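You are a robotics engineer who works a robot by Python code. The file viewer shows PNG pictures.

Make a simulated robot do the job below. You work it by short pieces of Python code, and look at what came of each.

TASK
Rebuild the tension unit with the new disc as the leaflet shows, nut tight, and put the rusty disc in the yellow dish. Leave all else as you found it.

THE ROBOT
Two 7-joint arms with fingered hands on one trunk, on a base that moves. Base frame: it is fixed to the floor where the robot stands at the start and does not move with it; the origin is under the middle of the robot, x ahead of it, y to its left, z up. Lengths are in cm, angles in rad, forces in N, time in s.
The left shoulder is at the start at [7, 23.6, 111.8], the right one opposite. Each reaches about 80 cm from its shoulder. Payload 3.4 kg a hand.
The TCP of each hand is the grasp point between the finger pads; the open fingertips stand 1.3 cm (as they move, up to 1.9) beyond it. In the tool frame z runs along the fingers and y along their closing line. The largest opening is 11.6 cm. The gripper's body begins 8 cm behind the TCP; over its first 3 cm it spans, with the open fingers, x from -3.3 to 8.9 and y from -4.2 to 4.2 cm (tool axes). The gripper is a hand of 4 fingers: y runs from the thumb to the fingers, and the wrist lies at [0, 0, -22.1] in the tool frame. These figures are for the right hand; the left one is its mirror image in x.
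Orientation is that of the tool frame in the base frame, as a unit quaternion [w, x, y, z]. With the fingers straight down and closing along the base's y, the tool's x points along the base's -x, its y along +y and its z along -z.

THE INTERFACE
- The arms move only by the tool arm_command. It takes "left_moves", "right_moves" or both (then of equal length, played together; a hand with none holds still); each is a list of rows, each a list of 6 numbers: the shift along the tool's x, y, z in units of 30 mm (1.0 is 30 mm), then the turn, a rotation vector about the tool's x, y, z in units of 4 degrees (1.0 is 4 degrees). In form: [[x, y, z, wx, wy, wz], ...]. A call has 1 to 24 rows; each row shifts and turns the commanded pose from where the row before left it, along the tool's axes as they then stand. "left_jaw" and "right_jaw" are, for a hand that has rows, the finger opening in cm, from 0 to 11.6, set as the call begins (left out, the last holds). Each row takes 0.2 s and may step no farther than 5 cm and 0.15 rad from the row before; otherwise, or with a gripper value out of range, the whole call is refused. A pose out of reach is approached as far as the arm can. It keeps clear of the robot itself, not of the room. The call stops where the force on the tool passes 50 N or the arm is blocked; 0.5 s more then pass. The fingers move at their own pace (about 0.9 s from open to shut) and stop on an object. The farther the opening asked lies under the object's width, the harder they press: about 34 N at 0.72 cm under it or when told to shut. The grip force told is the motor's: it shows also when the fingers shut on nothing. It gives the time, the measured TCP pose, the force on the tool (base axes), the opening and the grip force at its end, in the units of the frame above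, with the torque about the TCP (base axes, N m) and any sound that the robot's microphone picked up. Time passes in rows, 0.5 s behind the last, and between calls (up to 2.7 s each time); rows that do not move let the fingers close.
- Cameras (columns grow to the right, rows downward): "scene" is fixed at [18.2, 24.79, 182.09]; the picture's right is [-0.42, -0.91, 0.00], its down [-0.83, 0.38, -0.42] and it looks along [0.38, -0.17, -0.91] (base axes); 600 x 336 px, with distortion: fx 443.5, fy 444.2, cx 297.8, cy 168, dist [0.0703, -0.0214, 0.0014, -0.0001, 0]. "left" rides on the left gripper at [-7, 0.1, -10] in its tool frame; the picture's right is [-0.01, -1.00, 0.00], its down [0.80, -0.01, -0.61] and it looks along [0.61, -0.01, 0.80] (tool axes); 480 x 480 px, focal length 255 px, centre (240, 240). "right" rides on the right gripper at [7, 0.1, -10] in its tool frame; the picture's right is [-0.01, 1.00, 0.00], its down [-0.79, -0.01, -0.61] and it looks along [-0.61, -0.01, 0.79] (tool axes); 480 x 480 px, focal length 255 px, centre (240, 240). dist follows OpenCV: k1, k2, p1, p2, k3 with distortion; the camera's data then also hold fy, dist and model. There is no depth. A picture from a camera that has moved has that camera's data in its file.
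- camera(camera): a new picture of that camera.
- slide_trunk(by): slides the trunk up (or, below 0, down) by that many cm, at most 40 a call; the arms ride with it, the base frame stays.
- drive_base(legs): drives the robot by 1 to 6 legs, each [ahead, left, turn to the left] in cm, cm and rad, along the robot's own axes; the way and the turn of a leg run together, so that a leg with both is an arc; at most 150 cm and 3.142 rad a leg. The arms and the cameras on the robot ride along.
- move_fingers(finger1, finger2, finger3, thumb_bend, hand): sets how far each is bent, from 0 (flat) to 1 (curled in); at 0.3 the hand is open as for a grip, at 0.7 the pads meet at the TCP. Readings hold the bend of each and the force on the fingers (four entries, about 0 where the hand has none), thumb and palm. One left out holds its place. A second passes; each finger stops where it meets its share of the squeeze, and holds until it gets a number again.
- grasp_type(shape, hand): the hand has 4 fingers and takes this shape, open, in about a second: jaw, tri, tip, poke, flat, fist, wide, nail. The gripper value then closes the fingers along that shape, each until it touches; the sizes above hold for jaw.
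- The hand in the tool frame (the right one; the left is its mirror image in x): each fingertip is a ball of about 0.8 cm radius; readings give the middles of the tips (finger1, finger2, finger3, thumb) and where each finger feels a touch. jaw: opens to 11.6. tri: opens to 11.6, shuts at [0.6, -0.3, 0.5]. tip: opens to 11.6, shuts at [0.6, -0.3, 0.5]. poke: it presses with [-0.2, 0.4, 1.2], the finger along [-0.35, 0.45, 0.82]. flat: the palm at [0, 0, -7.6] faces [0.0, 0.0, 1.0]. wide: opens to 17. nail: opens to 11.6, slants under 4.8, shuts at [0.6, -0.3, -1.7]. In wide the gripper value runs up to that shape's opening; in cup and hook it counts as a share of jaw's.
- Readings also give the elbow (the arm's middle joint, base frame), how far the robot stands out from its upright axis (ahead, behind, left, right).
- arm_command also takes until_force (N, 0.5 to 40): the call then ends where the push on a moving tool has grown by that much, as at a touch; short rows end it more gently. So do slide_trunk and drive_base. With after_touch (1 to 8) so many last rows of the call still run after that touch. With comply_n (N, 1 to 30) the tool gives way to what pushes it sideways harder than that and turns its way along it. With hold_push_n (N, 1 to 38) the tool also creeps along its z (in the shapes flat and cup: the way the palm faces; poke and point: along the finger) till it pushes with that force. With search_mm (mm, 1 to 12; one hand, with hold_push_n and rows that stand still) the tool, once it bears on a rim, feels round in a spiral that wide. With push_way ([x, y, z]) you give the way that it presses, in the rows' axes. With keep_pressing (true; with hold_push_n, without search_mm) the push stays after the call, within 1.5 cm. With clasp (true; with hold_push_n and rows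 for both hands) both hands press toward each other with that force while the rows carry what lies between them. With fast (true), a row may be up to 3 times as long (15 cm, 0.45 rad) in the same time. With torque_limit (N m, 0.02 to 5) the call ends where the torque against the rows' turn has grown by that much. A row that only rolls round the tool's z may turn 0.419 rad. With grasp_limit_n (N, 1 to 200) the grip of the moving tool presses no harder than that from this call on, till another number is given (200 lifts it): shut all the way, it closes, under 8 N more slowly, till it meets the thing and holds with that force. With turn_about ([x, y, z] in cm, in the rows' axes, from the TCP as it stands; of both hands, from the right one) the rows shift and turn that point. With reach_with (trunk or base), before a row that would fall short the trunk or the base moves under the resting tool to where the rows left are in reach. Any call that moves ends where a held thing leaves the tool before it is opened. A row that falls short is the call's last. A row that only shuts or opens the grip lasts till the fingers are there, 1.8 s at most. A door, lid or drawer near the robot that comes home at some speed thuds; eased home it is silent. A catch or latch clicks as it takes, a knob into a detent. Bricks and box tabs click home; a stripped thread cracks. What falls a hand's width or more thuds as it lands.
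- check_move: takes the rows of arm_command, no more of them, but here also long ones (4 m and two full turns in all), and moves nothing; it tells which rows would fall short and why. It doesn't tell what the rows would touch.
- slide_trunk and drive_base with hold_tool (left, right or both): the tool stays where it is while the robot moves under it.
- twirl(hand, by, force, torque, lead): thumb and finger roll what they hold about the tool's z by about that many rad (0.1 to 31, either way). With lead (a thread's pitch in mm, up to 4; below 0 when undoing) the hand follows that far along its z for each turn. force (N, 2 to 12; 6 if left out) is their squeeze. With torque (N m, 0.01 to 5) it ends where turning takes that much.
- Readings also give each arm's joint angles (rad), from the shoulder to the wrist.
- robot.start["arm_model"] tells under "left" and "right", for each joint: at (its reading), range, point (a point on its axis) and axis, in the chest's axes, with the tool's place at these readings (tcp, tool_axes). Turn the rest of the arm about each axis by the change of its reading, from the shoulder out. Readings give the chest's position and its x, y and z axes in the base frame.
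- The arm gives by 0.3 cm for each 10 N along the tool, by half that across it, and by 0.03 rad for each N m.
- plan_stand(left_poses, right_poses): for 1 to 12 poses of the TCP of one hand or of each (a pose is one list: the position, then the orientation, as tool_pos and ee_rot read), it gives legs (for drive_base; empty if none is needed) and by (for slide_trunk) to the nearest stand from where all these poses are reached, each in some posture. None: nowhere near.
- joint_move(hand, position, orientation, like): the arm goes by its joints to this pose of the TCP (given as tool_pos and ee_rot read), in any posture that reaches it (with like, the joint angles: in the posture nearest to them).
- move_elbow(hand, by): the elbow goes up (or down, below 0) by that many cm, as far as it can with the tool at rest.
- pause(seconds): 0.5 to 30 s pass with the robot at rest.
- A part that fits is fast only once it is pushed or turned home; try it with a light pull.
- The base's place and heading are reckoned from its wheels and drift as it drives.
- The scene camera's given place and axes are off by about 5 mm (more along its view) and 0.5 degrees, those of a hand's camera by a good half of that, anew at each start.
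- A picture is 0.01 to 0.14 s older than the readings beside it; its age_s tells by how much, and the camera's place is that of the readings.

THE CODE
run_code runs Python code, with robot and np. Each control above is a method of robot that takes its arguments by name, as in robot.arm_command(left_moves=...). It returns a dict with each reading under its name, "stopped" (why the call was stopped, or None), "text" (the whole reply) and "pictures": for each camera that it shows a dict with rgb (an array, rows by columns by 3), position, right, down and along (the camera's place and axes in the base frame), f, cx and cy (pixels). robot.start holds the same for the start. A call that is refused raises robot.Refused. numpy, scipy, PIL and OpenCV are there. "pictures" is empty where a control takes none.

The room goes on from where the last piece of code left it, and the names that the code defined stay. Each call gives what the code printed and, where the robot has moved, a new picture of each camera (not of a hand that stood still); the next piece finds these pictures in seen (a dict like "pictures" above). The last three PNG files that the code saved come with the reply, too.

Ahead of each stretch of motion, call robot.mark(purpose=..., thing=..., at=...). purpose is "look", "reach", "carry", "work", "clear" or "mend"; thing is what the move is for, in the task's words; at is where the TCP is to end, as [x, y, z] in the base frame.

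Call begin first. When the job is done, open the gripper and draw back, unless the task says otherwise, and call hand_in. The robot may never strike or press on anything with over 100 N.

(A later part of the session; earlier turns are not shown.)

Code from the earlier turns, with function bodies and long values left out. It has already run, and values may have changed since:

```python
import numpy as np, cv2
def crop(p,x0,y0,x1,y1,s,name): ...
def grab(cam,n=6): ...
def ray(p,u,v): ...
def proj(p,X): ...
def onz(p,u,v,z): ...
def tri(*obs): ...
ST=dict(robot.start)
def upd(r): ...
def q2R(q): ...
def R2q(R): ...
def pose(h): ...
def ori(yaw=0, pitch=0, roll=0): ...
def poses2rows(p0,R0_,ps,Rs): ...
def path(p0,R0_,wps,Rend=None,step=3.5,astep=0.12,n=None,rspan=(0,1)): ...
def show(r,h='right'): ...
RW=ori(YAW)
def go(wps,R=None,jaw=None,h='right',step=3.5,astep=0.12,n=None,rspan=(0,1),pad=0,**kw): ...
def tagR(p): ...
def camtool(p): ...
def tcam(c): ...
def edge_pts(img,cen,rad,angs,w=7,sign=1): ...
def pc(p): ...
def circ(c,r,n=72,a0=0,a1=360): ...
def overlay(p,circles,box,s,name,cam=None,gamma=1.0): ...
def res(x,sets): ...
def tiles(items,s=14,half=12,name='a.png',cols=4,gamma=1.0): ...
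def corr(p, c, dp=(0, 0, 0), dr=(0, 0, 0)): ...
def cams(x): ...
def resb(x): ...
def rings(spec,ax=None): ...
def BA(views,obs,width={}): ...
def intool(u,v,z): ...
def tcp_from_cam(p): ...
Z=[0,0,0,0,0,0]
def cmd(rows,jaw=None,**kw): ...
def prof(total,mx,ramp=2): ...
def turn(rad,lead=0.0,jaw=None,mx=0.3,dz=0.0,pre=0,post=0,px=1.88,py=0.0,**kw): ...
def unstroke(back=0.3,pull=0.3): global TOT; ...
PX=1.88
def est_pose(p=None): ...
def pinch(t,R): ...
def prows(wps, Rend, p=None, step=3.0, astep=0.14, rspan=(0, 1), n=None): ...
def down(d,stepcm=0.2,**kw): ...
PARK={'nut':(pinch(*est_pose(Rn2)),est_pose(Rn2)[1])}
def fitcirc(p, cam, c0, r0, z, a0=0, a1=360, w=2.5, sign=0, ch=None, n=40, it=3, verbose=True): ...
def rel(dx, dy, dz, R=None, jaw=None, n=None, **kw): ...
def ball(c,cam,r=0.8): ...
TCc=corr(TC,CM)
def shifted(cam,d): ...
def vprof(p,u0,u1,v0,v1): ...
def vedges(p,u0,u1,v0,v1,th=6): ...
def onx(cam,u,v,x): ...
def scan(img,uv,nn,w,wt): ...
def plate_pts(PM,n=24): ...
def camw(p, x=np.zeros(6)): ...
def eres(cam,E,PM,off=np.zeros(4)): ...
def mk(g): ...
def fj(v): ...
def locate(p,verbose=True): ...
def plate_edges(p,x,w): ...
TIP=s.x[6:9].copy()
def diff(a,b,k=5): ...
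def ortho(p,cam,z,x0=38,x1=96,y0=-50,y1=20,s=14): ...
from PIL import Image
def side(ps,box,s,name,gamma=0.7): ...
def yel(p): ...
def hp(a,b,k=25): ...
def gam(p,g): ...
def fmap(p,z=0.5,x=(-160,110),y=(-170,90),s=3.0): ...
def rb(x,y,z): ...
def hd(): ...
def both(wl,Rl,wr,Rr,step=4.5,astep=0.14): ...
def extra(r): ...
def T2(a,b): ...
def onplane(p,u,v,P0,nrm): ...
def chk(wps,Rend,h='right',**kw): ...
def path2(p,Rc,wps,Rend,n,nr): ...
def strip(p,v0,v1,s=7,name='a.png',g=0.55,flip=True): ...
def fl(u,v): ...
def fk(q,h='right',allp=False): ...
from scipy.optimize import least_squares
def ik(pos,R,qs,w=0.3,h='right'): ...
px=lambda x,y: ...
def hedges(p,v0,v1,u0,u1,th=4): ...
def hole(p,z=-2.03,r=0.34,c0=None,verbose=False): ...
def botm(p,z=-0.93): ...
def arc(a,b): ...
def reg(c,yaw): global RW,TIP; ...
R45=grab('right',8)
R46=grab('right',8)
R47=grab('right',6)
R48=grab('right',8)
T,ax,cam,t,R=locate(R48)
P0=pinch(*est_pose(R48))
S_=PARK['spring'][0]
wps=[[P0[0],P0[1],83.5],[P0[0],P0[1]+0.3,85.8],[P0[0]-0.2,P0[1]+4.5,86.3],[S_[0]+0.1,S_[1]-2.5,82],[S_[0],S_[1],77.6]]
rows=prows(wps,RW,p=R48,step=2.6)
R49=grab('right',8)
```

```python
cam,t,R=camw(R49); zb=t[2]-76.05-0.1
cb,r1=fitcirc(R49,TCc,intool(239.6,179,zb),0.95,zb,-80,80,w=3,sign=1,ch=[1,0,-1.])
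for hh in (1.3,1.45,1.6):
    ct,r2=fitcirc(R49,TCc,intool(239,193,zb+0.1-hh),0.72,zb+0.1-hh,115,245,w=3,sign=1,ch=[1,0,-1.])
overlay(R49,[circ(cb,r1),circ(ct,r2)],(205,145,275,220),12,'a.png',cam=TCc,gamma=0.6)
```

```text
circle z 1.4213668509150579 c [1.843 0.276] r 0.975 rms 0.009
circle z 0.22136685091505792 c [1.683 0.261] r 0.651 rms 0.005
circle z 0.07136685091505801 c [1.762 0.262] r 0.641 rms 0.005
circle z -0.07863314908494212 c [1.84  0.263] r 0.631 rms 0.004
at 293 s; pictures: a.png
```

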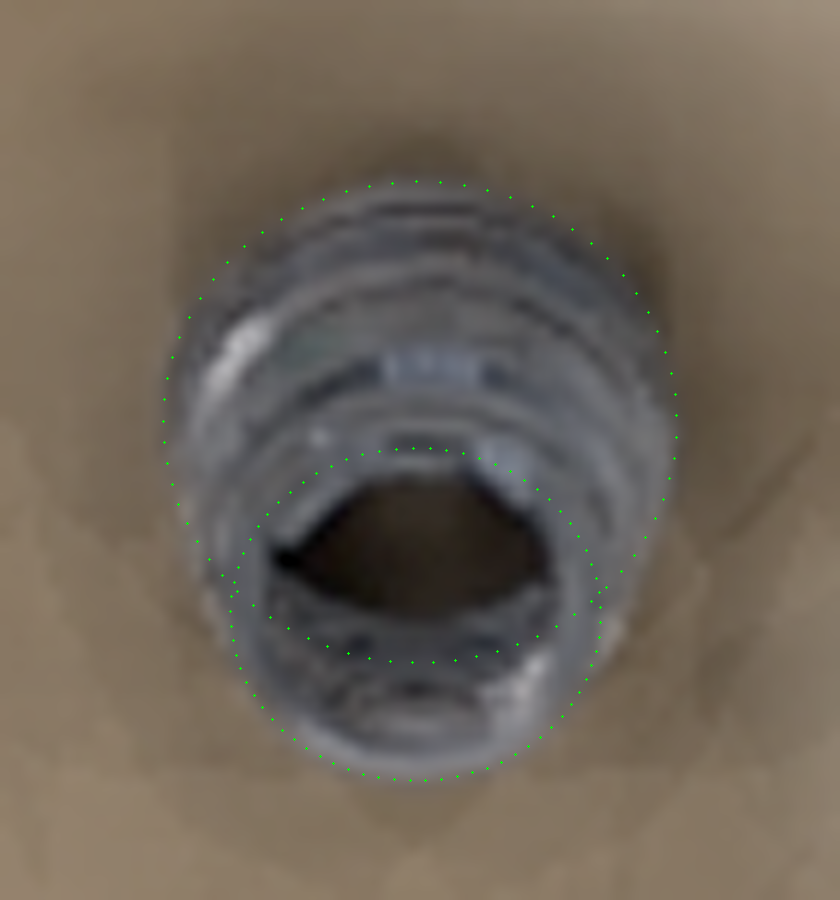

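```python
rows=[[-0.025/3,0.11/3,0.5/3,0,0,0]]*2+[[0,0,0.45/3,0,0,0],[0,0,0.35/3,0,0,0]]+[[0,0,0.15/3,0,0,0]]*5
r=cmd(rows,until_force=2.5); print(ST['right_fingertips'])
R50=grab('right',8); tagR(R50)
cam,t,R=camw(R50); zb=t[2]-76.05-0.1
cb,r1=fitcirc(R50,TCc,[1.9,0.03,zb],0.975,zb,-80,80,w=4,sign=1,ch=[1,0,-1.])
ct,r2=fitcirc(R50,TCc,[1.9,0.03,zb-1.5],0.63,zb-1.5,115,245,w=4,sign=1,ch=[1,0,-1.])
overlay(R50,[circ(cb,r1),circ(ct,r2)],(165,160,305,260),8,'a.png',cam=TCc,gamma=0.6)
```

```text
t 295.4 stopped stopped in row 9 (right hand): the force on the tool changed by as much as was asked; the commanded pose now lies on the row's line, as far along as the tool got pos [50.58, -7.73, 75.16] q [0.0, -0.301, 0.954, -0.002] F [0.7, -0.2, 1.6] T [0.02, 0.0, 0.01] w 3.44 gf 0.1 ff [1.3, 1.0, 0.0, 0.0, 0.0, 0.0]
    ["right joints allow a turn about the tool's z of: [1.047, -5.411]", "stopped in row 9 (right hand): the force on the tool changed by as much as was asked; the commanded pose now lies on the row's line, as far along as the tool got"]
[[1.94, 2.54, -1.69], [-1.97, 2.47, -1.73], [-1.9, -2.45, -1.68], [1.87, -2.52, -1.7]]
circle z -0.9202102478684452 c [ 1.858 -0.034] r 0.99 rms 0.011
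circle z -2.4202102478684453 c [ 1.872 -0.035] r 0.633 rms 0.004
at 295 s; pictures: scene, right, a.png
```

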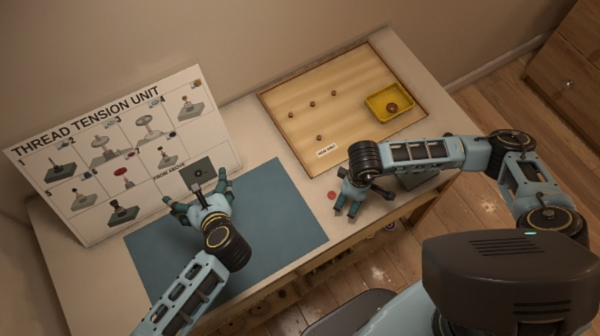

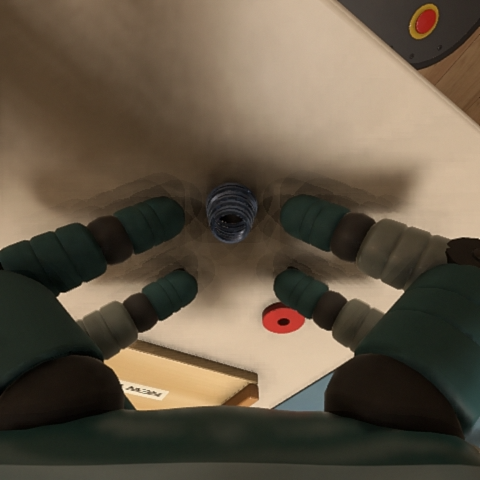

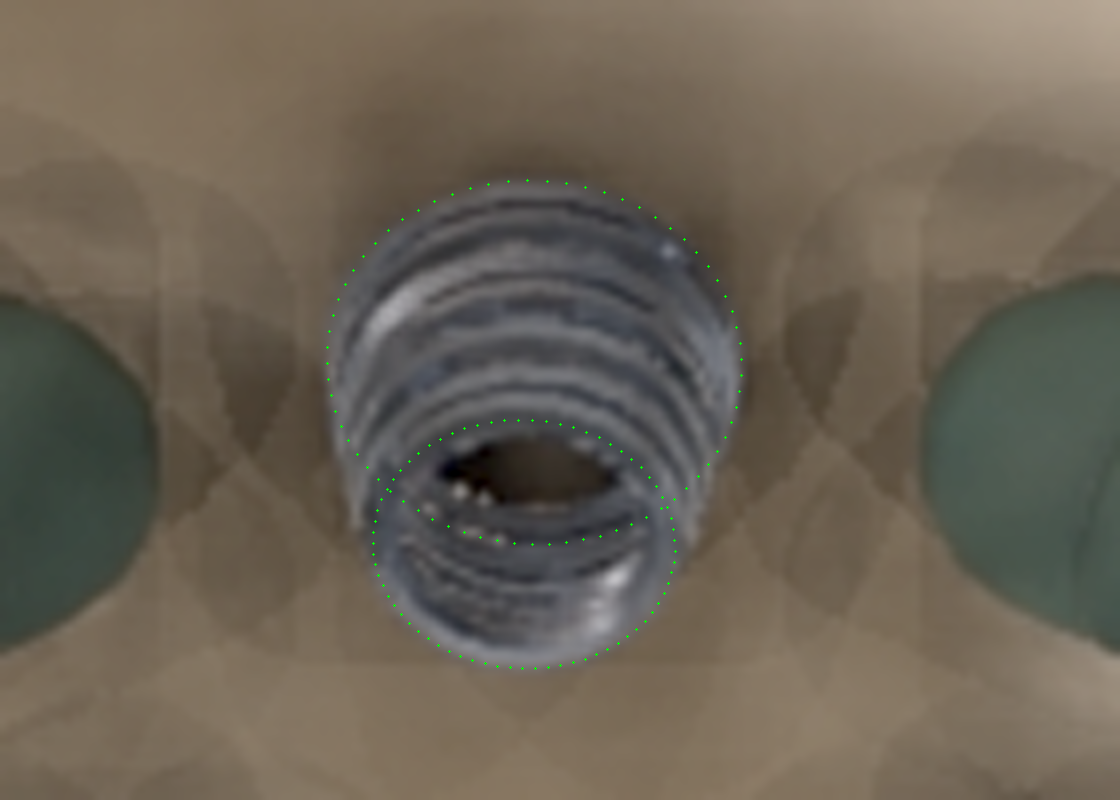

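```python
r=cmd([Z]*6,jaw=0,grasp_limit_n=6); print(ST['right_fingertips'],ST.get('right_touch'))
R51=grab('right',6); tagR(R51)
if ST['right_finger forces'][0]>1.8:
    robot.mark(purpose='carry',thing='spring onto the stud',at=[51.6,-23.9,85.5])
    r=cmd([[0,0,-d/3,0,0,0] for d in (0.3,0.6,0.7,0.4)]); print(ST['right_fingertips'],ST.get('right_touch'))
R52=grab('right',8); tagR(R52)
def spr(p,zb=-0.92):
    cb,r1=fitcirc(p,TCc,[1.88,0.0,zb],0.98,zb,-55,55,w=3,sign=1,ch=[1,0,-1.],verbose=False)
    ct,r2=fitcirc(p,TCc,[1.88,0.0,zb-1.5],0.63,zb-1.5,130,230,w=3,sign=1,ch=[1,0,-1.],verbose=False)
    print('base',cb[:2].round(3),round(r1,3),'front',round(cb[0]+r1,3),'| top',ct[:2].round(3),round(r2,3),'back',round(ct[0]-r2,3))
for P_ in (R50,R51,R52): spr(P_)
tiles([(R50,232,214,'before'),(R51,232,214,'grip'),(R52,232,214,'lift')],s=6,half=45,name='a.png',cols=3,gamma=0.6)
```

```text
t 297.4 stopped None pos [50.52, -7.53, 75.11] q [0.001, -0.301, 0.954, -0.002] F [-0.3, -0.1, -0.3] T [0.02, -0.01, 0.0] w 0.91 gf 5.7 ff [4.6, 0.1, 0.1, 0.0, 4.5, 0.0]
    ["right joints allow a turn about the tool's z of: [1.047, -5.411]"]
[[1.92, 1.47, -1.83], [-1.87, 0.53, -1.91], [-1.88, -0.62, -1.87], [1.97, -1.44, -1.88]] [[1.8, 1.01, -1.62], None, None, [1.96, -0.82, -1.74]]
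t 298.7 stopped None pos [50.67, -7.63, 77.25] q [0.001, -0.301, 0.954, -0.002] F [-0.7, 0.2, -0.8] T [0.0, -0.02, -0.01] w 0.86 gf 5.9 ff [4.7, 0.0, 0.0, 0.0, 4.6, 0.1]
    ["right joints allow a turn about the tool's z of: [1.047, -5.411]"]
[[1.92, 1.47, -1.83], [-1.93, 0.79, -1.87], [-1.88, -0.62, -1.87], [1.97, -1.44, -1.88]] [[1.75, 0.83, -1.65], None, None, [1.92, -0.85, -1.55]]
base [ 1.922 -0.028] 0.932 front 2.854 | top [ 1.86  -0.033] 0.623 back 1.237
base [1.808 0.075] 0.996 front 2.805 | top [1.818 0.076] 0.661 back 1.156
base [1.822 0.068] 0.993 front 2.815 | top [1.863 0.07 ] 0.658 back 1.205
at 299 s; pictures: scene, right, a.png
```

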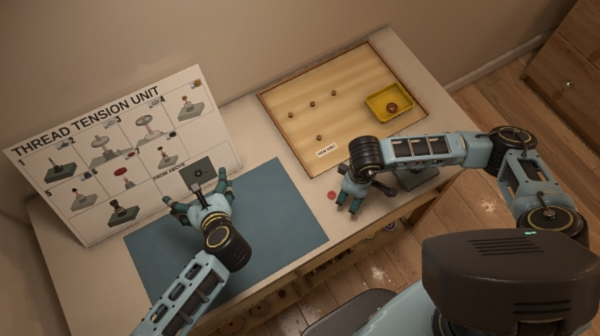

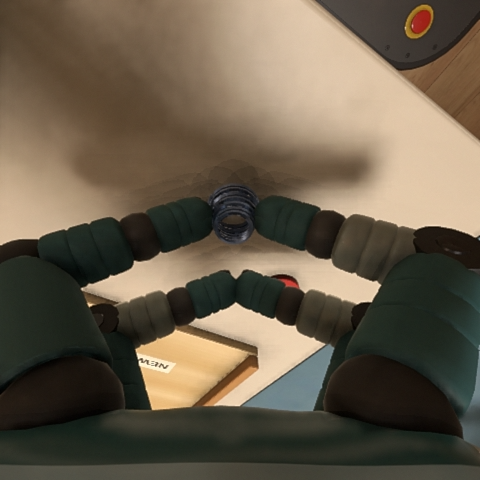

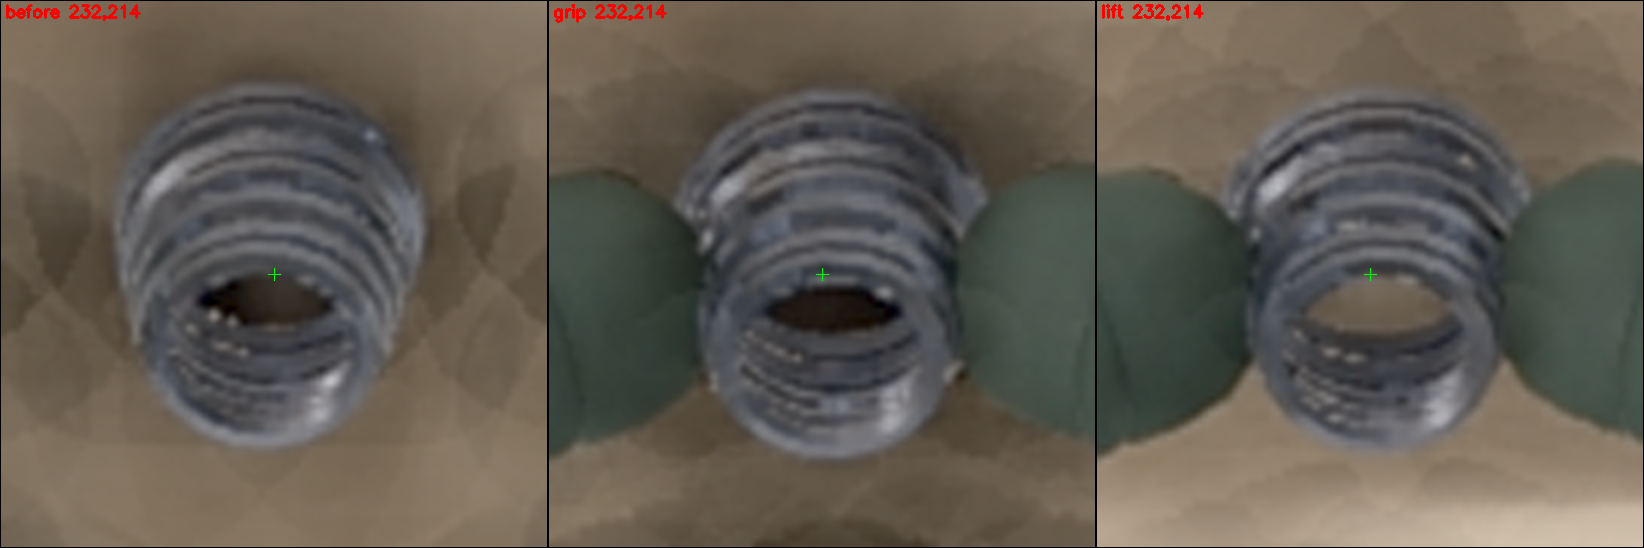

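```python
P0=pinch(*est_pose(R52))
E_=TIP[:2]-RW.apply([1.84-PX,0.07,0])[:2]
wps=[[P0[0]+0.1,P0[1]-2,81.5],[E_[0]-0.3,E_[1]+6,86.0],[E_[0]-0.05,E_[1]+1.2,86.2],[E_[0],E_[1]+0.05,85.4]]
rows=prows(wps,RW,p=R52,step=2.2); print(len(rows))
r=cmd(rows); print(ST['right_fingertips'])
R53=grab('right',8); tagR(R53); spr(R53)
T,ax,cam,t,R=locate(R53)
overlay(R53,[circ(TIP,0.19)],(170,110,300,255),8,'a.png',cam=cam,gamma=0.7)
```

```text
15
t 302.2 stopped None pos [51.48, -24.03, 85.28] q [-0.003, -0.302, 0.953, 0.001] F [-1.2, 0.5, 0.0] T [0.0, -0.01, -0.02] w 0.87 gf 6.3 ff [4.7, 0.1, 0.1, 0.0, 4.9, 0.1]
    ["right joints allow a turn about the tool's z of: [1.047, -4.887]"]
[[1.88, 1.4, -1.95], [-1.93, 0.79, -1.87], [-1.88, -0.62, -1.87], [1.97, -1.44, -1.88]]
base [1.867 0.048] 0.947 front 2.814 | top [ 1.844 -0.011] 0.618 back 1.227
edges [36, 3, 36, 25] corr [ 0.006  0.026  0.031  0.    -0.    -0.   ] tcp [ 51.51 -24.05  85.33] tip in tool [ 1.723  0.099 -0.147] axis [-0.0048 -0.002   1.    ]
at 302 s; pictures: scene, right, a.png
```

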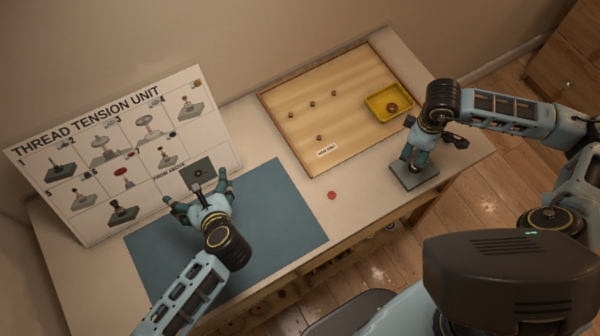

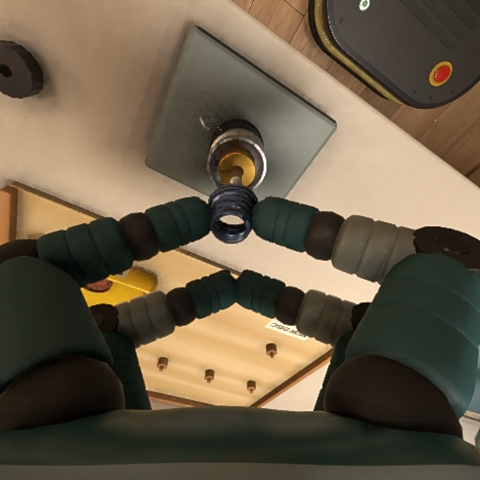

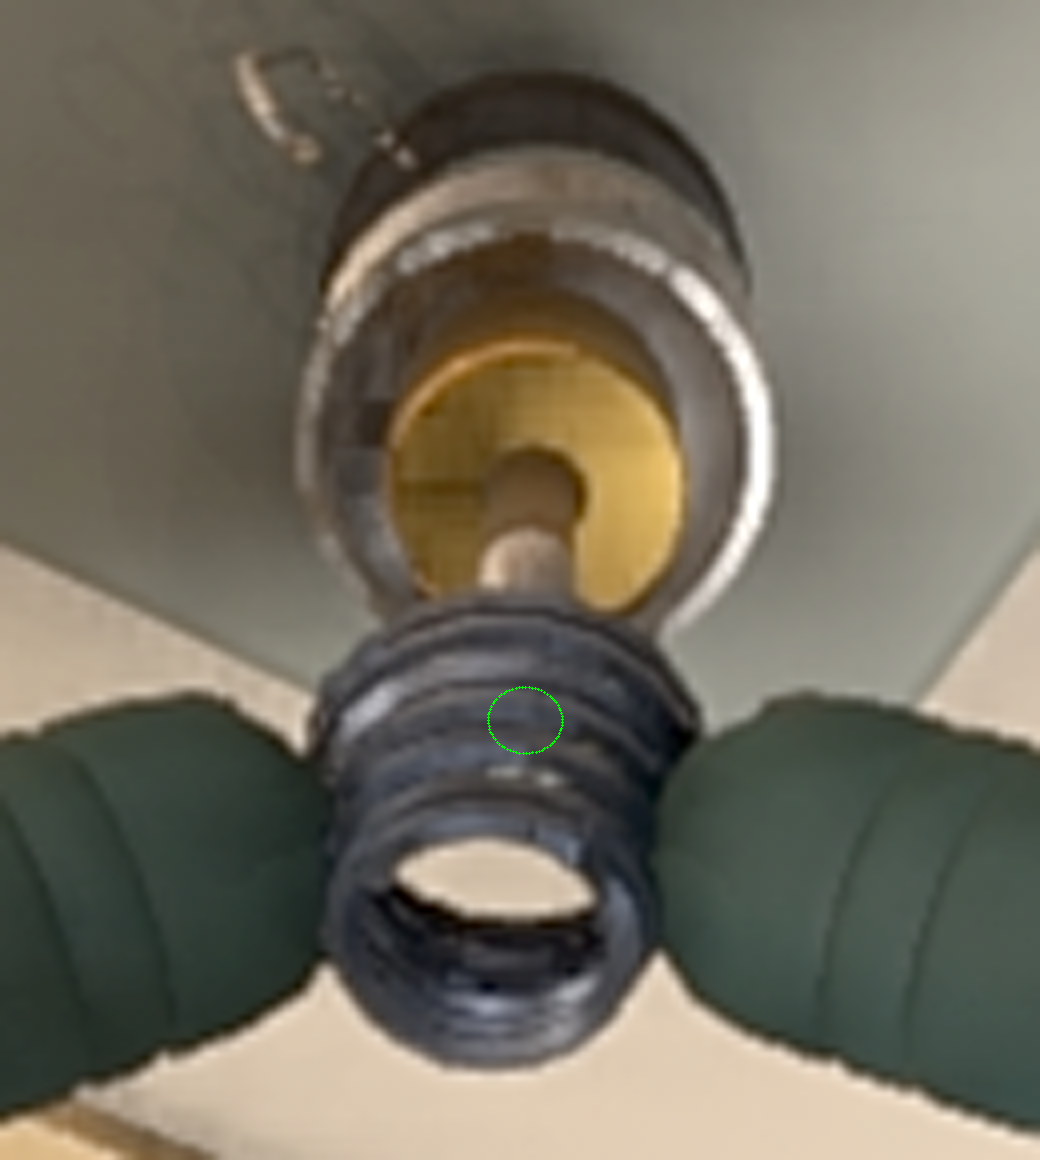

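```python
rows=[[-0.05/3,0.025/3,0.25/3,0,0,0]]*2+[[0,0,0.25/3,0,0,0]]*3+[[0,0,0.35/3,0,0,0]]*6+[[0,0,0.15/3,0,0,0]]*5
r=cmd(rows,until_force=2.5)
R54=grab('right',8); tagR(R54)
T,ax,cam,t,R=locate(R54)
crop(gam(R54,0.65),165,130,305,280,8,'a.png')
```

```text
t 306.0 stopped stopped in row 16 (right hand): the force on the tool changed by as much as was asked; the commanded pose now lies on the row's line, as far along as the tool got pos [51.56, -23.84, 81.44] q [-0.003, -0.302, 0.953, 0.001] F [0.9, 0.2, 0.5] T [-0.03, 0.03, 0.02] w 0.79 gf 5.7 ff [5.3, 0.0, 0.1, 0.0, 5.1, 0.0]
    ["right joints allow a turn about the tool's z of: [1.047, -4.887]", "stopped in row 16 (right hand): the force on the tool changed by as much as was asked; the commanded pose now lies on the row's line, as far along as the tool got"]
edges [36, 6, 31, 19] corr [-0.041 -0.023  0.155  0.    -0.    -0.   ] tcp [ 51.54 -23.91  81.61] tip in tool [ 1.849e+00  3.000e-03 -3.874e+00] axis [-0.0042 -0.0025  1.    ]
at 306 s; pictures: scene, right, a.png
```

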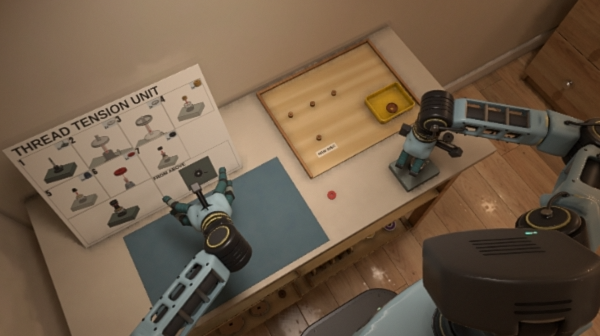

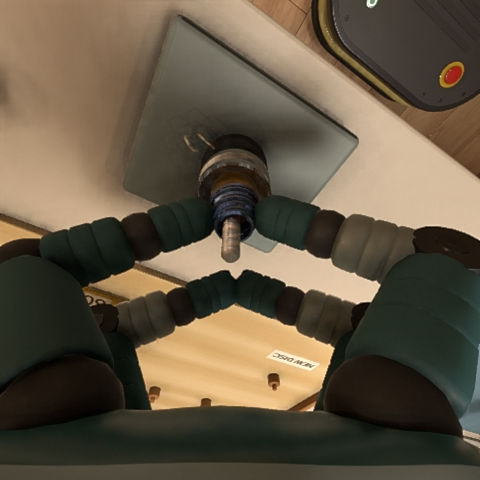

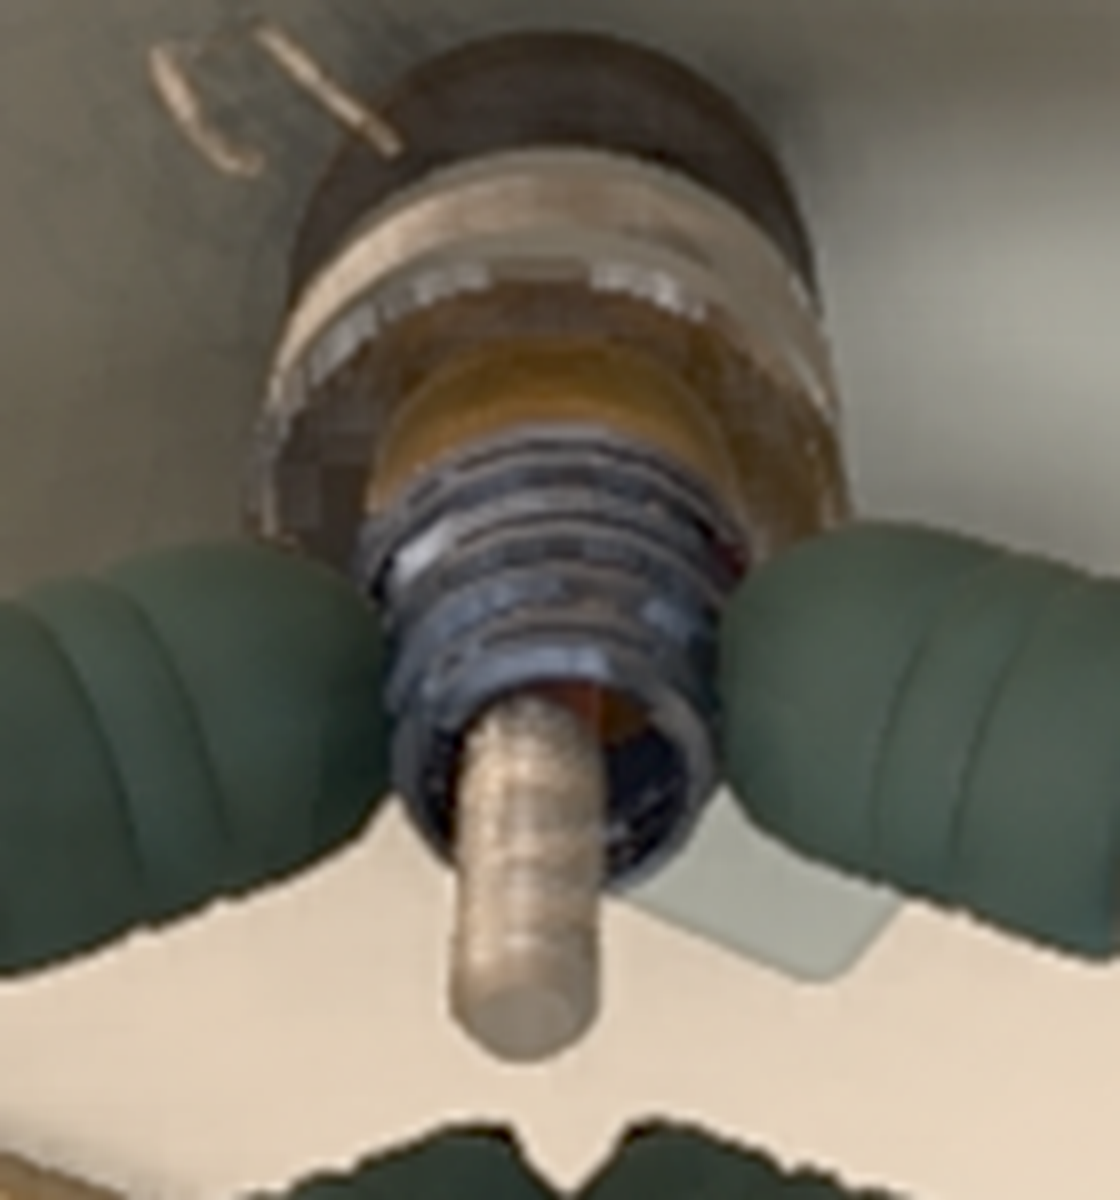

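```python
robot.mark(purpose='clear',thing='spring',at=[51.6,-23.8,86])
r=cmd([Z],jaw=3.4)
R55=grab('right',6); tagR(R55)
P0=pinch(*est_pose(R55)); S_=PARK['washer'][0]+np.array([-0.12,0.15,0])
wps=[[P0[0],P0[1],83.8],[P0[0],P0[1]+0.3,85.9],[P0[0]+0.6,P0[1]+5,86.3],[S_[0]-0.4,S_[1]-3,81.5],[S_[0],S_[1],76.7]]
rows=prows(wps,RW,p=R55,step=2.8); print(len(rows))
robot.mark(purpose='reach',thing='red washer',at=list(np.r_[S_[:2],75.2]-RW.apply([PX,0,0])))
r=cmd(rows)
R56=grab('right',8); tagR(R56)
cam,t,R=camw(R56); zt=t[2]-76.05-0.55
m=(R56['rgb'][...,0].astype(int)-R56['rgb'][...,1]>45)[120:260,170:300]; vv,uu=np.nonzero(m); c0=intool(uu.mean()+170,vv.mean()+120+2,zt); print(c0)
c,rr=fitcirc(R56,TCc,c0,1.1,zt,100,260,w=3,sign=-1,ch=[1,-1,0.]); cb,r1=fitcirc(R56,TCc,c0,1.1,zt+0.52,-70,70,w=3,sign=-1,ch=[1,-1,0.])
im=overlay(R56,[circ(c,rr),circ(cb,r1,30,-90,90)],(170,130,300,260),6,None,cam=TCc,gamma=0.7)
im2=cv2.resize(gam(R55,0.65)['rgb'][140:270,170:300],None,fx=6,fy=6,interpolation=cv2.INTER_CUBIC)
Image.fromarray(np.hstack([im2,im])).save('a.png')
```

```text
t 307.5 stopped None pos [51.56, -23.84, 81.42] q [-0.003, -0.302, 0.953, 0.001] F [0.6, 0.2, -0.5] T [-0.01, 0.01, -0.01] w 3.34 gf 0.1 ff [0.1, 0.1, 0.1, 0.0, 0.0, 0.0]
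    ["right joints allow a turn about the tool's z of: [1.047, -4.887]"]
17
t 311.4 stopped None pos [54.61, -1.48, 76.9] q [0.0, -0.298, 0.955, 0.002] F [0.1, -0.9, 0.1] T [-0.01, 0.0, 0.01] w 3.38 gf 0.1 ff [0.0, 0.0, 0.1, 0.0, 0.0, 0.0]
    ["right joints allow a turn about the tool's z of: [1.047, -5.236]"]
[ 1.94189018 -0.24855589  0.32993046]
circle z 0.3299304554559057 c [ 1.924 -0.24 ] r 1.102 rms 0.004
circle z 0.8499304554559057 c [ 1.718 -0.276] r 1.164 rms 0.01
at 311 s; pictures: scene, right, a.png
```

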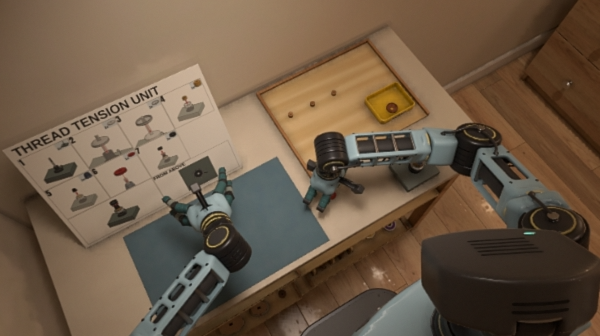

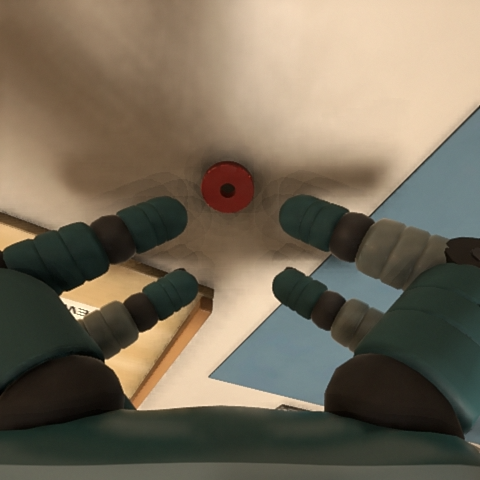

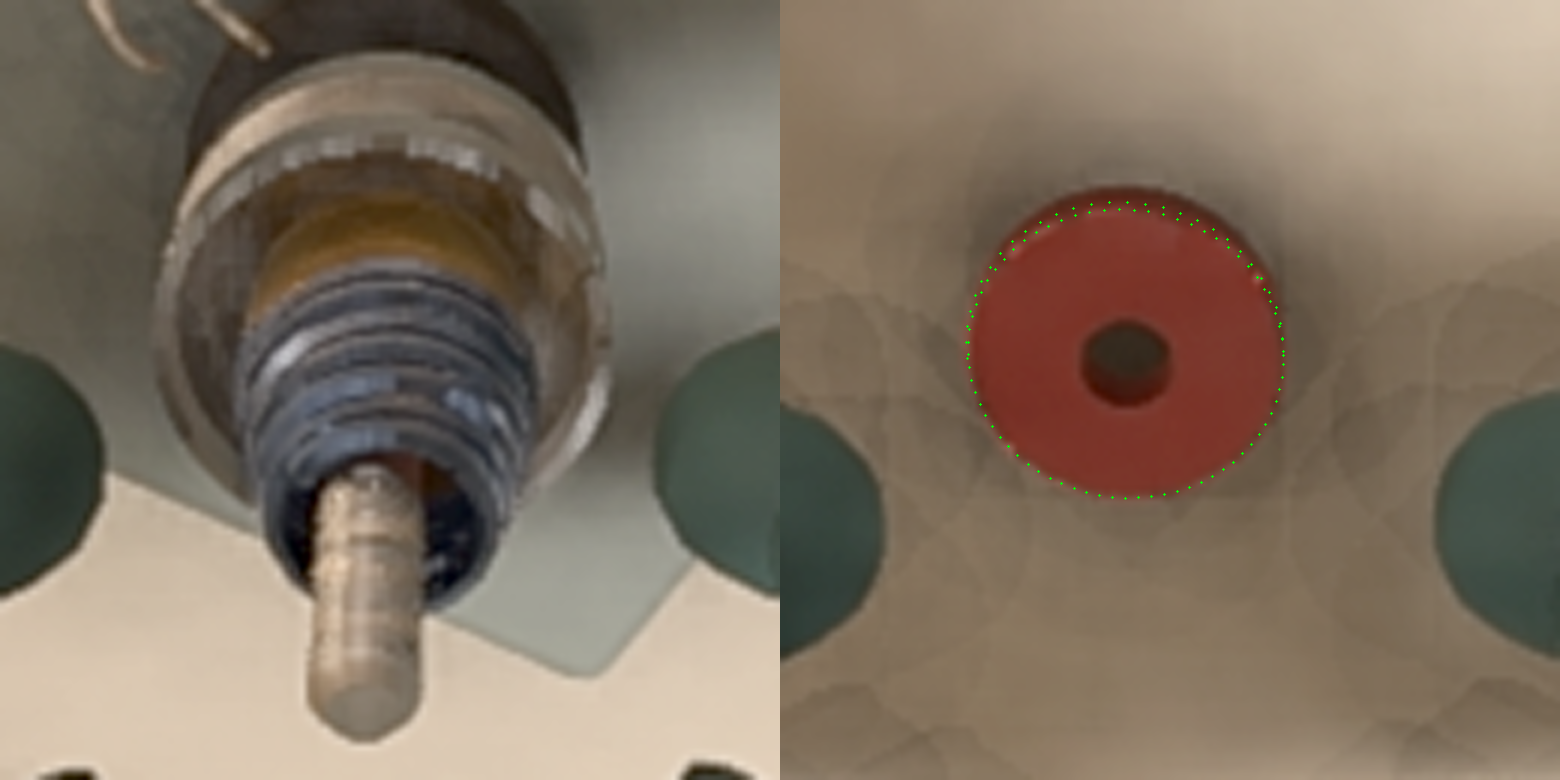

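```python
rows=[[0.0,-0.09/3,0.4/3,0,0,0]]*2+[[0,0,0.35/3,0,0,0],[0,0,0.25/3,0,0,0]]+[[0,0,0.15/3,0,0,0]]*5
r=cmd(rows,until_force=2.5); print(ST['right_fingertips'])
R57=grab('right',8); tagR(R57)
def wash(p,zt,c0=(1.9,0.0),v=True):
    c,rr=fitcirc(p,TCc,[c0[0],c0[1],zt],1.1,zt,125,235,w=4,sign=-1,ch=[1,-1,0.],verbose=False)
    ch,rh=fitcirc(p,TCc,[c[0],c[1],zt],0.345,zt,0,360,w=2.5,sign=1,ch=[1,0,0.] if v else [1,-1,0.],verbose=False)
    print('outer',c[:2].round(3),round(rr,3),'hole',ch[:2].round(3),round(rh,3)); return c,rr,ch,rh
cam,t,R=camw(R57); zt=t[2]-76.05-0.55; print(zt)
c,rr,ch,rh=wash(R57,zt)
overlay(R57,[circ(c,rr),circ(ch,rh)],(165,160,305,260),8,'a.png',cam=TCc,gamma=0.6)
```

```text
t 313.7 stopped stopped in row 9 (right hand): the force on the tool changed by as much as was asked; the commanded pose now lies on the row's line, as far along as the tool got pos [54.69, -1.58, 75.15] q [0.001, -0.296, 0.955, 0.002] F [0.2, 0.1, 1.1] T [-0.06, 0.05, -0.03] w 3.28 gf 0.0 ff [0.2, 0.1, 0.1, 0.0, 0.7, 0.0]
    ["right joints allow a turn about the tool's z of: [1.222, -5.236]", "stopped in row 9 (right hand): the force on the tool changed by as much as was asked; the commanded pose now lies on the row's line, as far along as the tool got"]
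[[1.89, 2.51, -1.67], [-1.96, 2.39, -1.75], [-1.88, -2.47, -1.7], [1.88, -2.43, -1.78]]
-1.4022108492066139
outer [ 1.985 -0.11 ] 1.117 hole [ 1.948 -0.104] 0.331
at 314 s; pictures: scene, right, a.png
```

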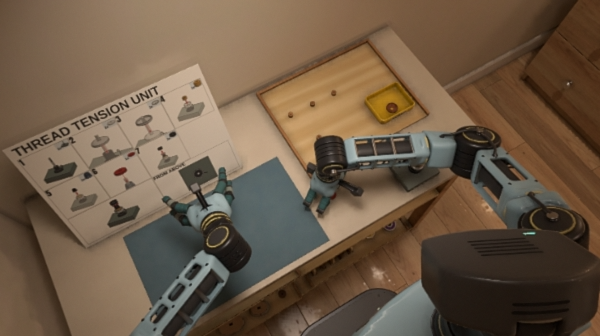

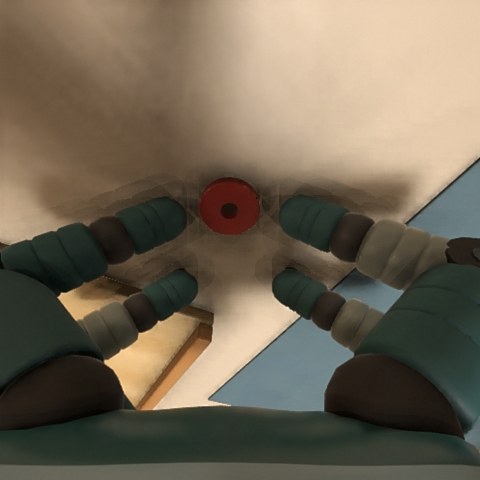

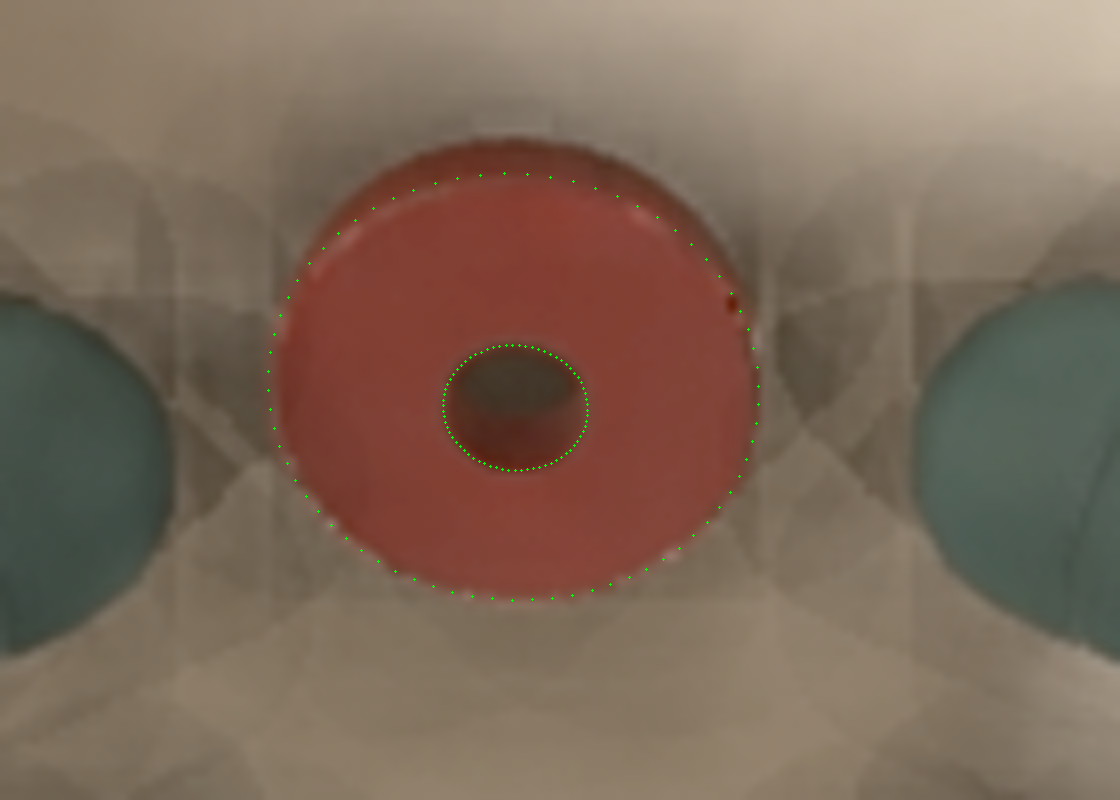

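```python
r=cmd([Z],hold_push_n=3)
r=cmd([Z]*7,jaw=0,grasp_limit_n=5,hold_push_n=3); print(ST['right_fingertips'],ST.get('right_touch'))
R58=grab('right',8); tagR(R58)
cam,t,R=camw(R58); zt=t[2]-76.05-0.55; print(zt)
c,rr,ch,rh=wash(R58,zt)
overlay(R58,[circ(c,rr),circ(ch,rh)],(165,160,305,260),8,'a.png',cam=TCc,gamma=0.6)
```

```text
t 314.0 stopped None pos [54.69, -1.58, 75.19] q [0.0, -0.296, 0.955, 0.001] F [-0.2, 0.0, 2.2] T [-0.01, 0.0, -0.02] w 3.34 gf 0.0 ff [1.0, 0.0, 0.0, 0.0, 1.2, 0.0]
    ["right joints allow a turn about the tool's z of: [1.222, -5.236]"]
t 316.0 stopped None pos [54.73, -1.56, 75.09] q [0.001, -0.298, 0.955, 0.001] F [-0.1, 0.5, 2.4] T [-0.04, 0.05, -0.01] w 1.13 gf 5.3 ff [3.1, 0.1, 0.0, 0.0, 3.0, 0.0]
    ["right joints allow a turn about the tool's z of: [1.222, -5.236]"]
[[1.85, 1.52, -1.92], [-1.94, 0.56, -1.94], [-1.91, -0.52, -1.9], [1.89, -1.46, -1.87]] [[1.82, 1.08, -1.34], None, None, [1.88, -1.14, -1.43]]
-1.497603821749837
outer [1.949 0.03 ] 1.088 hole [1.951 0.031] 0.327
at 316 s; pictures: scene, right, a.png
```

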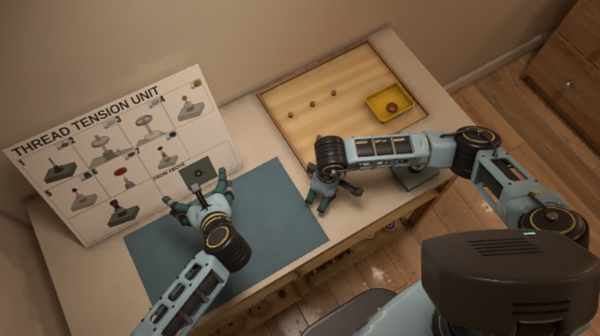

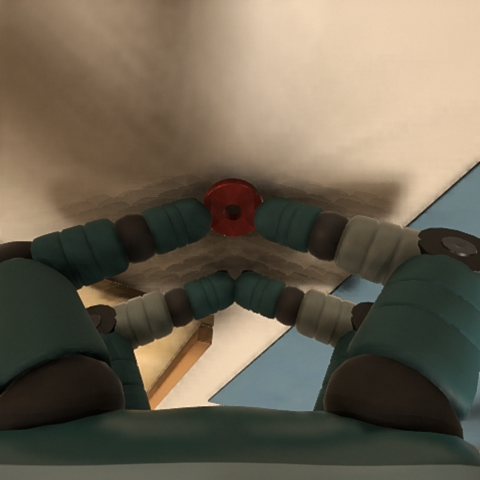

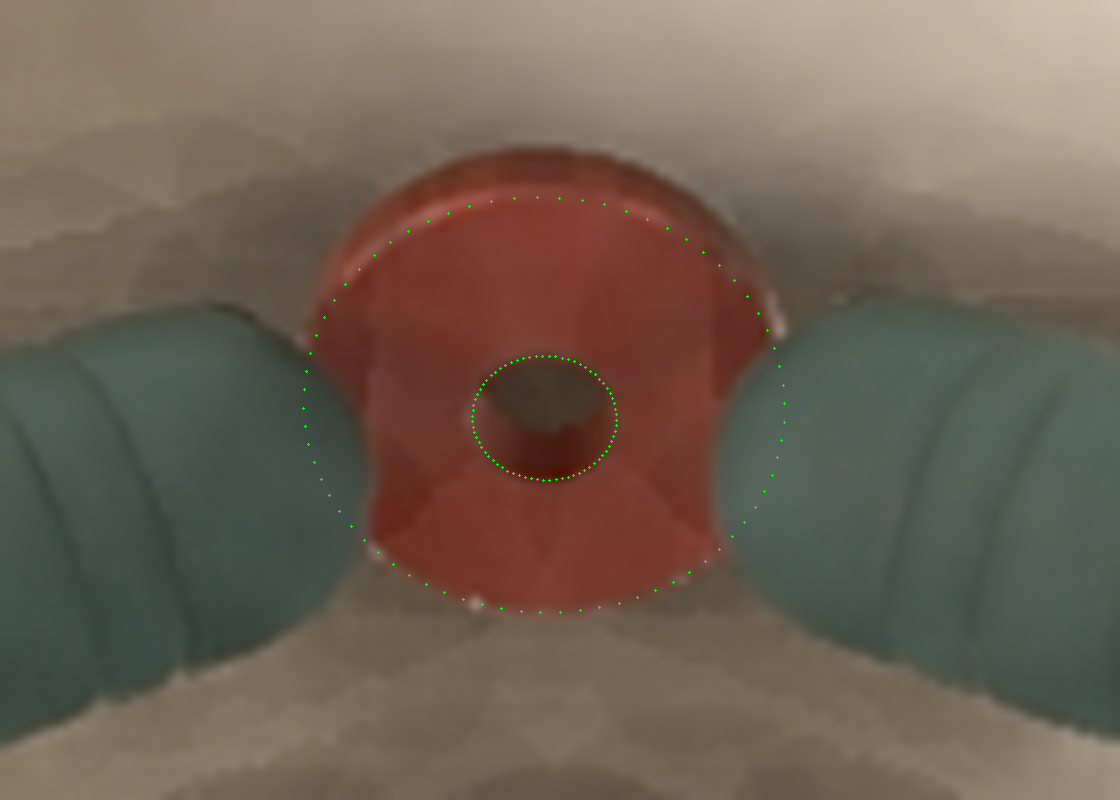

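```python
robot.mark(purpose='carry',thing='red washer onto the stud',at=[51.6,-23.9,85.4])
r=cmd([[0,0,-d/3,0,0,0] for d in (0.3,0.6,0.7)]); print(ST['right_fingertips'],ST.get('right_touch'))
R59=grab('right',8); tagR(R59)
c,rr,ch,rh=wash(R59,-1.45)
tiles([(R58,232,210,'grip'),(R59,232,210,'lift')],s=8,half=45,name='a.png',cols=2,gamma=0.6)
print(vedges(R58,229,236,170,245,4)); print(vedges(R59,229,236,170,245,4))
```

```text
t 317.3 stopped None pos [54.6, -1.52, 76.61] q [0.002, -0.297, 0.955, 0.001] F [0.4, 0.2, 0.2] T [-0.01, -0.01, 0.03] w 0.9 gf 4.4 ff [2.6, 0.0, 0.0, 0.1, 2.5, 0.0]
    ["right joints allow a turn about the tool's z of: [1.222, -5.236]"]
[[1.92, 1.43, -1.87], [-1.85, 0.64, -1.81], [-1.97, -0.6, -1.85], [1.99, -1.4, -1.85]] [[1.78, 1.2, -0.95], None, None, [2.02, -1.18, -1.0]]
outer [1.986 0.041] 0.926 hole [2.097 0.017] 0.295
[(171.55, -14), (173.65, -13), (176.2, 13), (177.7, -93), (179.8, 14), (182.55, 40), (184.6, -12), (204.05, -29), (213.1, -7), (219.5, 46), (236.0, 22), (239.3, 12), (244.7, 10)]
[(171.6, 13), (174.45, -21), (179.2, 28), (180.7, -52), (199.5, 20), (208.5, -69), (215.3, 28), (229.15, -5), (230.65, 66), (235.4, 13), (237.7, 13), (243.5, 11)]
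at 317 s; pictures: scene, right, a.png
```

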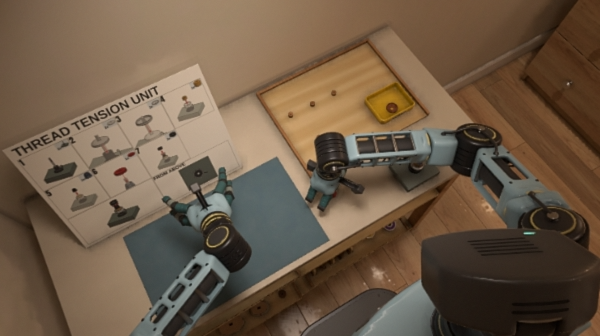

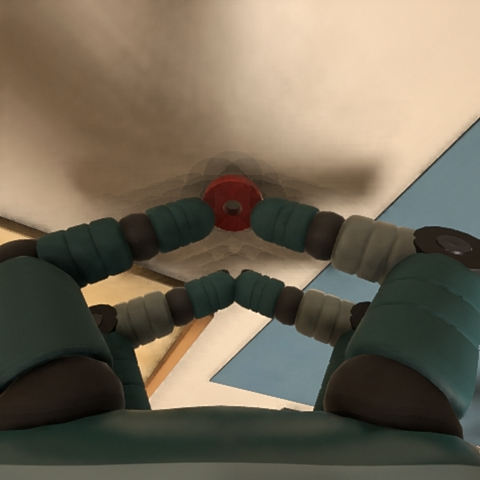

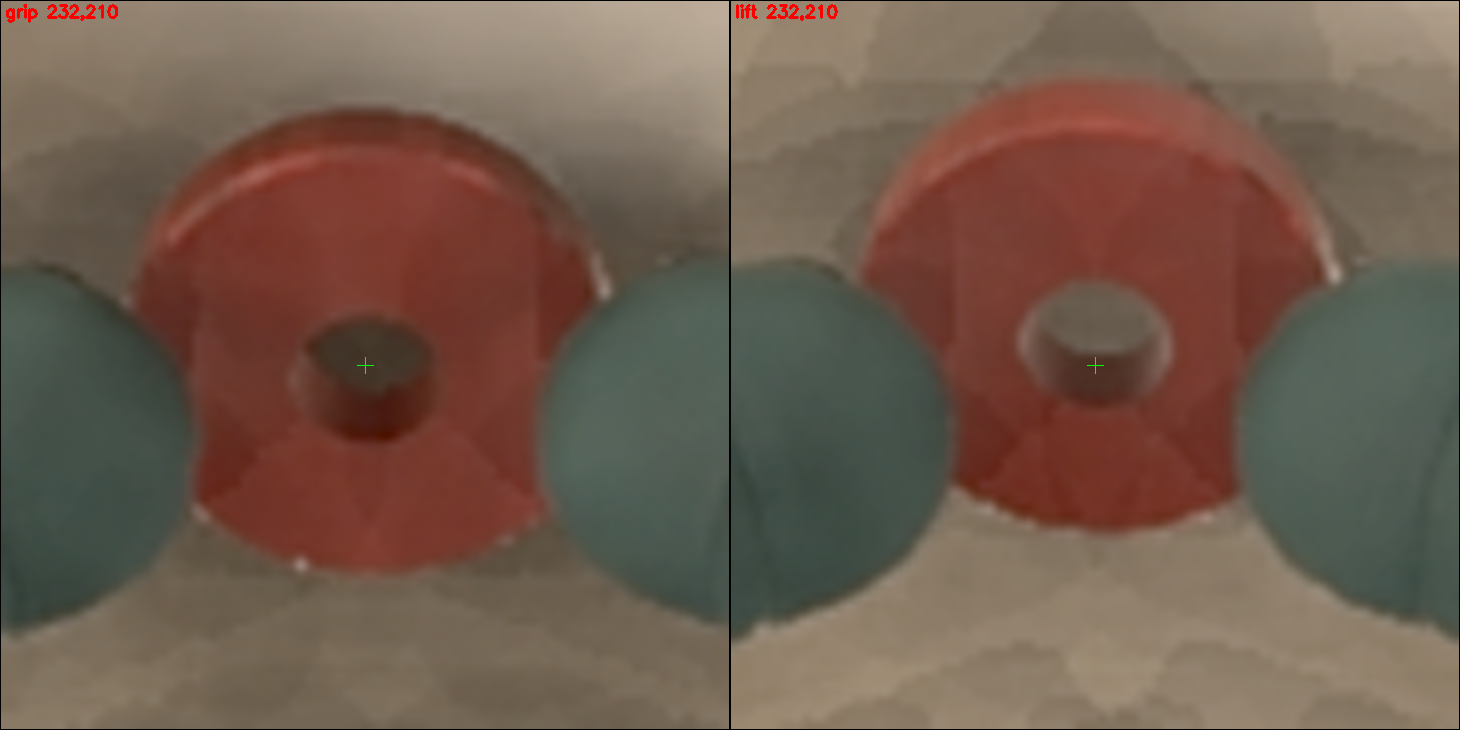

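```python
def vw(x,z,phi,r=1.1,rh=0.335,h=0.55):
    e=np.array([np.cos(phi),0,np.sin(phi)]); n=np.array([-np.sin(phi),0,np.cos(phi)]); c=np.array([x,0.03,z])
    P_=[c+r*e+h*n,c+r*e,c+rh*e,c-rh*e+h*n,c-rh*e,c-r*e]
    return proj(TCc,np.array(P_))[:,1]
o58=np.array([177.7,183.3,204.05,213.1,219.5,236.0]); o59=np.array([174.45,179.95,199.5,208.5,215.3,230.65])
s=least_squares(lambda q:vw(q[0],-1.48,0,*q[1:])-o58,[1.95,1.1,0.335,0.55]); print(s.x.round(3),s.fun.round(2)); g=s.x[1:]; off=s.fun
for xfix in (None,1.9,1.95,2.0):
    s2=least_squares(lambda q:np.r_[vw(q[0],q[1],q[2],*g)-off-o59,0 if xfix is None else (q[0]-xfix)*100],[1.95,-1.2,0]); print(xfix,s2.x.round(3),np.degrees(s2.x[2]).round(1),s2.fun.round(2))
print(hedges(R58,194,198,195,270,6),hedges(R59,190,194,195,270,6))
for P_,z in ((R58,-1.48),(R59,-1.15),(R59,-1.25)):
    c,rr=fitcirc(P_,TCc,[1.95,0.03,z+0.5],1.1,z+0.5,-75,75,w=3,sign=-1,ch=[1,-1,0.])
```

```text
[1.948 1.109 0.328 0.453] [ 0.14  0.08 -0.24 -0.12 -0.14  0.28]
None [ 1.907 -1.091 -0.02 ] -1.1 [-0.07 -0.06  0.41  0.1  -0.48  0.1   0.  ]
1.9 [ 1.9   -1.078 -0.018] -1.0 [-0.04 -0.06  0.4   0.12 -0.49  0.09  0.  ]
1.95 [ 1.95  -1.172 -0.034] -1.9 [-0.29 -0.05  0.49  0.01 -0.38  0.17 -0.02]
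2.0 [ 2.    -1.266 -0.05 ] -2.8 [-0.53 -0.02  0.59 -0.11 -0.27  0.24 -0.04]
[(204.4, 0), (206.3, -10), (208.7, -24), (253.45, -15), (258.9, 16), (261.6, -30)] [(199.7, -11), (202.5, -10), (204.5, 21), (206.65, -27), (209.1, -13), (214.25, 10), (249.55, -12), (256.4, 35), (258.8, 15), (260.55, -35)]
circle z -0.98 c [ 1.816 -0.054] r 1.119 rms 0.042
circle z -0.6499999999999999 c [ 1.914e+00 -1.000e-03] r 1.127 rms 0.006
circle z -0.75 c [1.956 0.007] r 1.126 rms 0.004
at 317 s; pictures: none, as the robot has not moved
```

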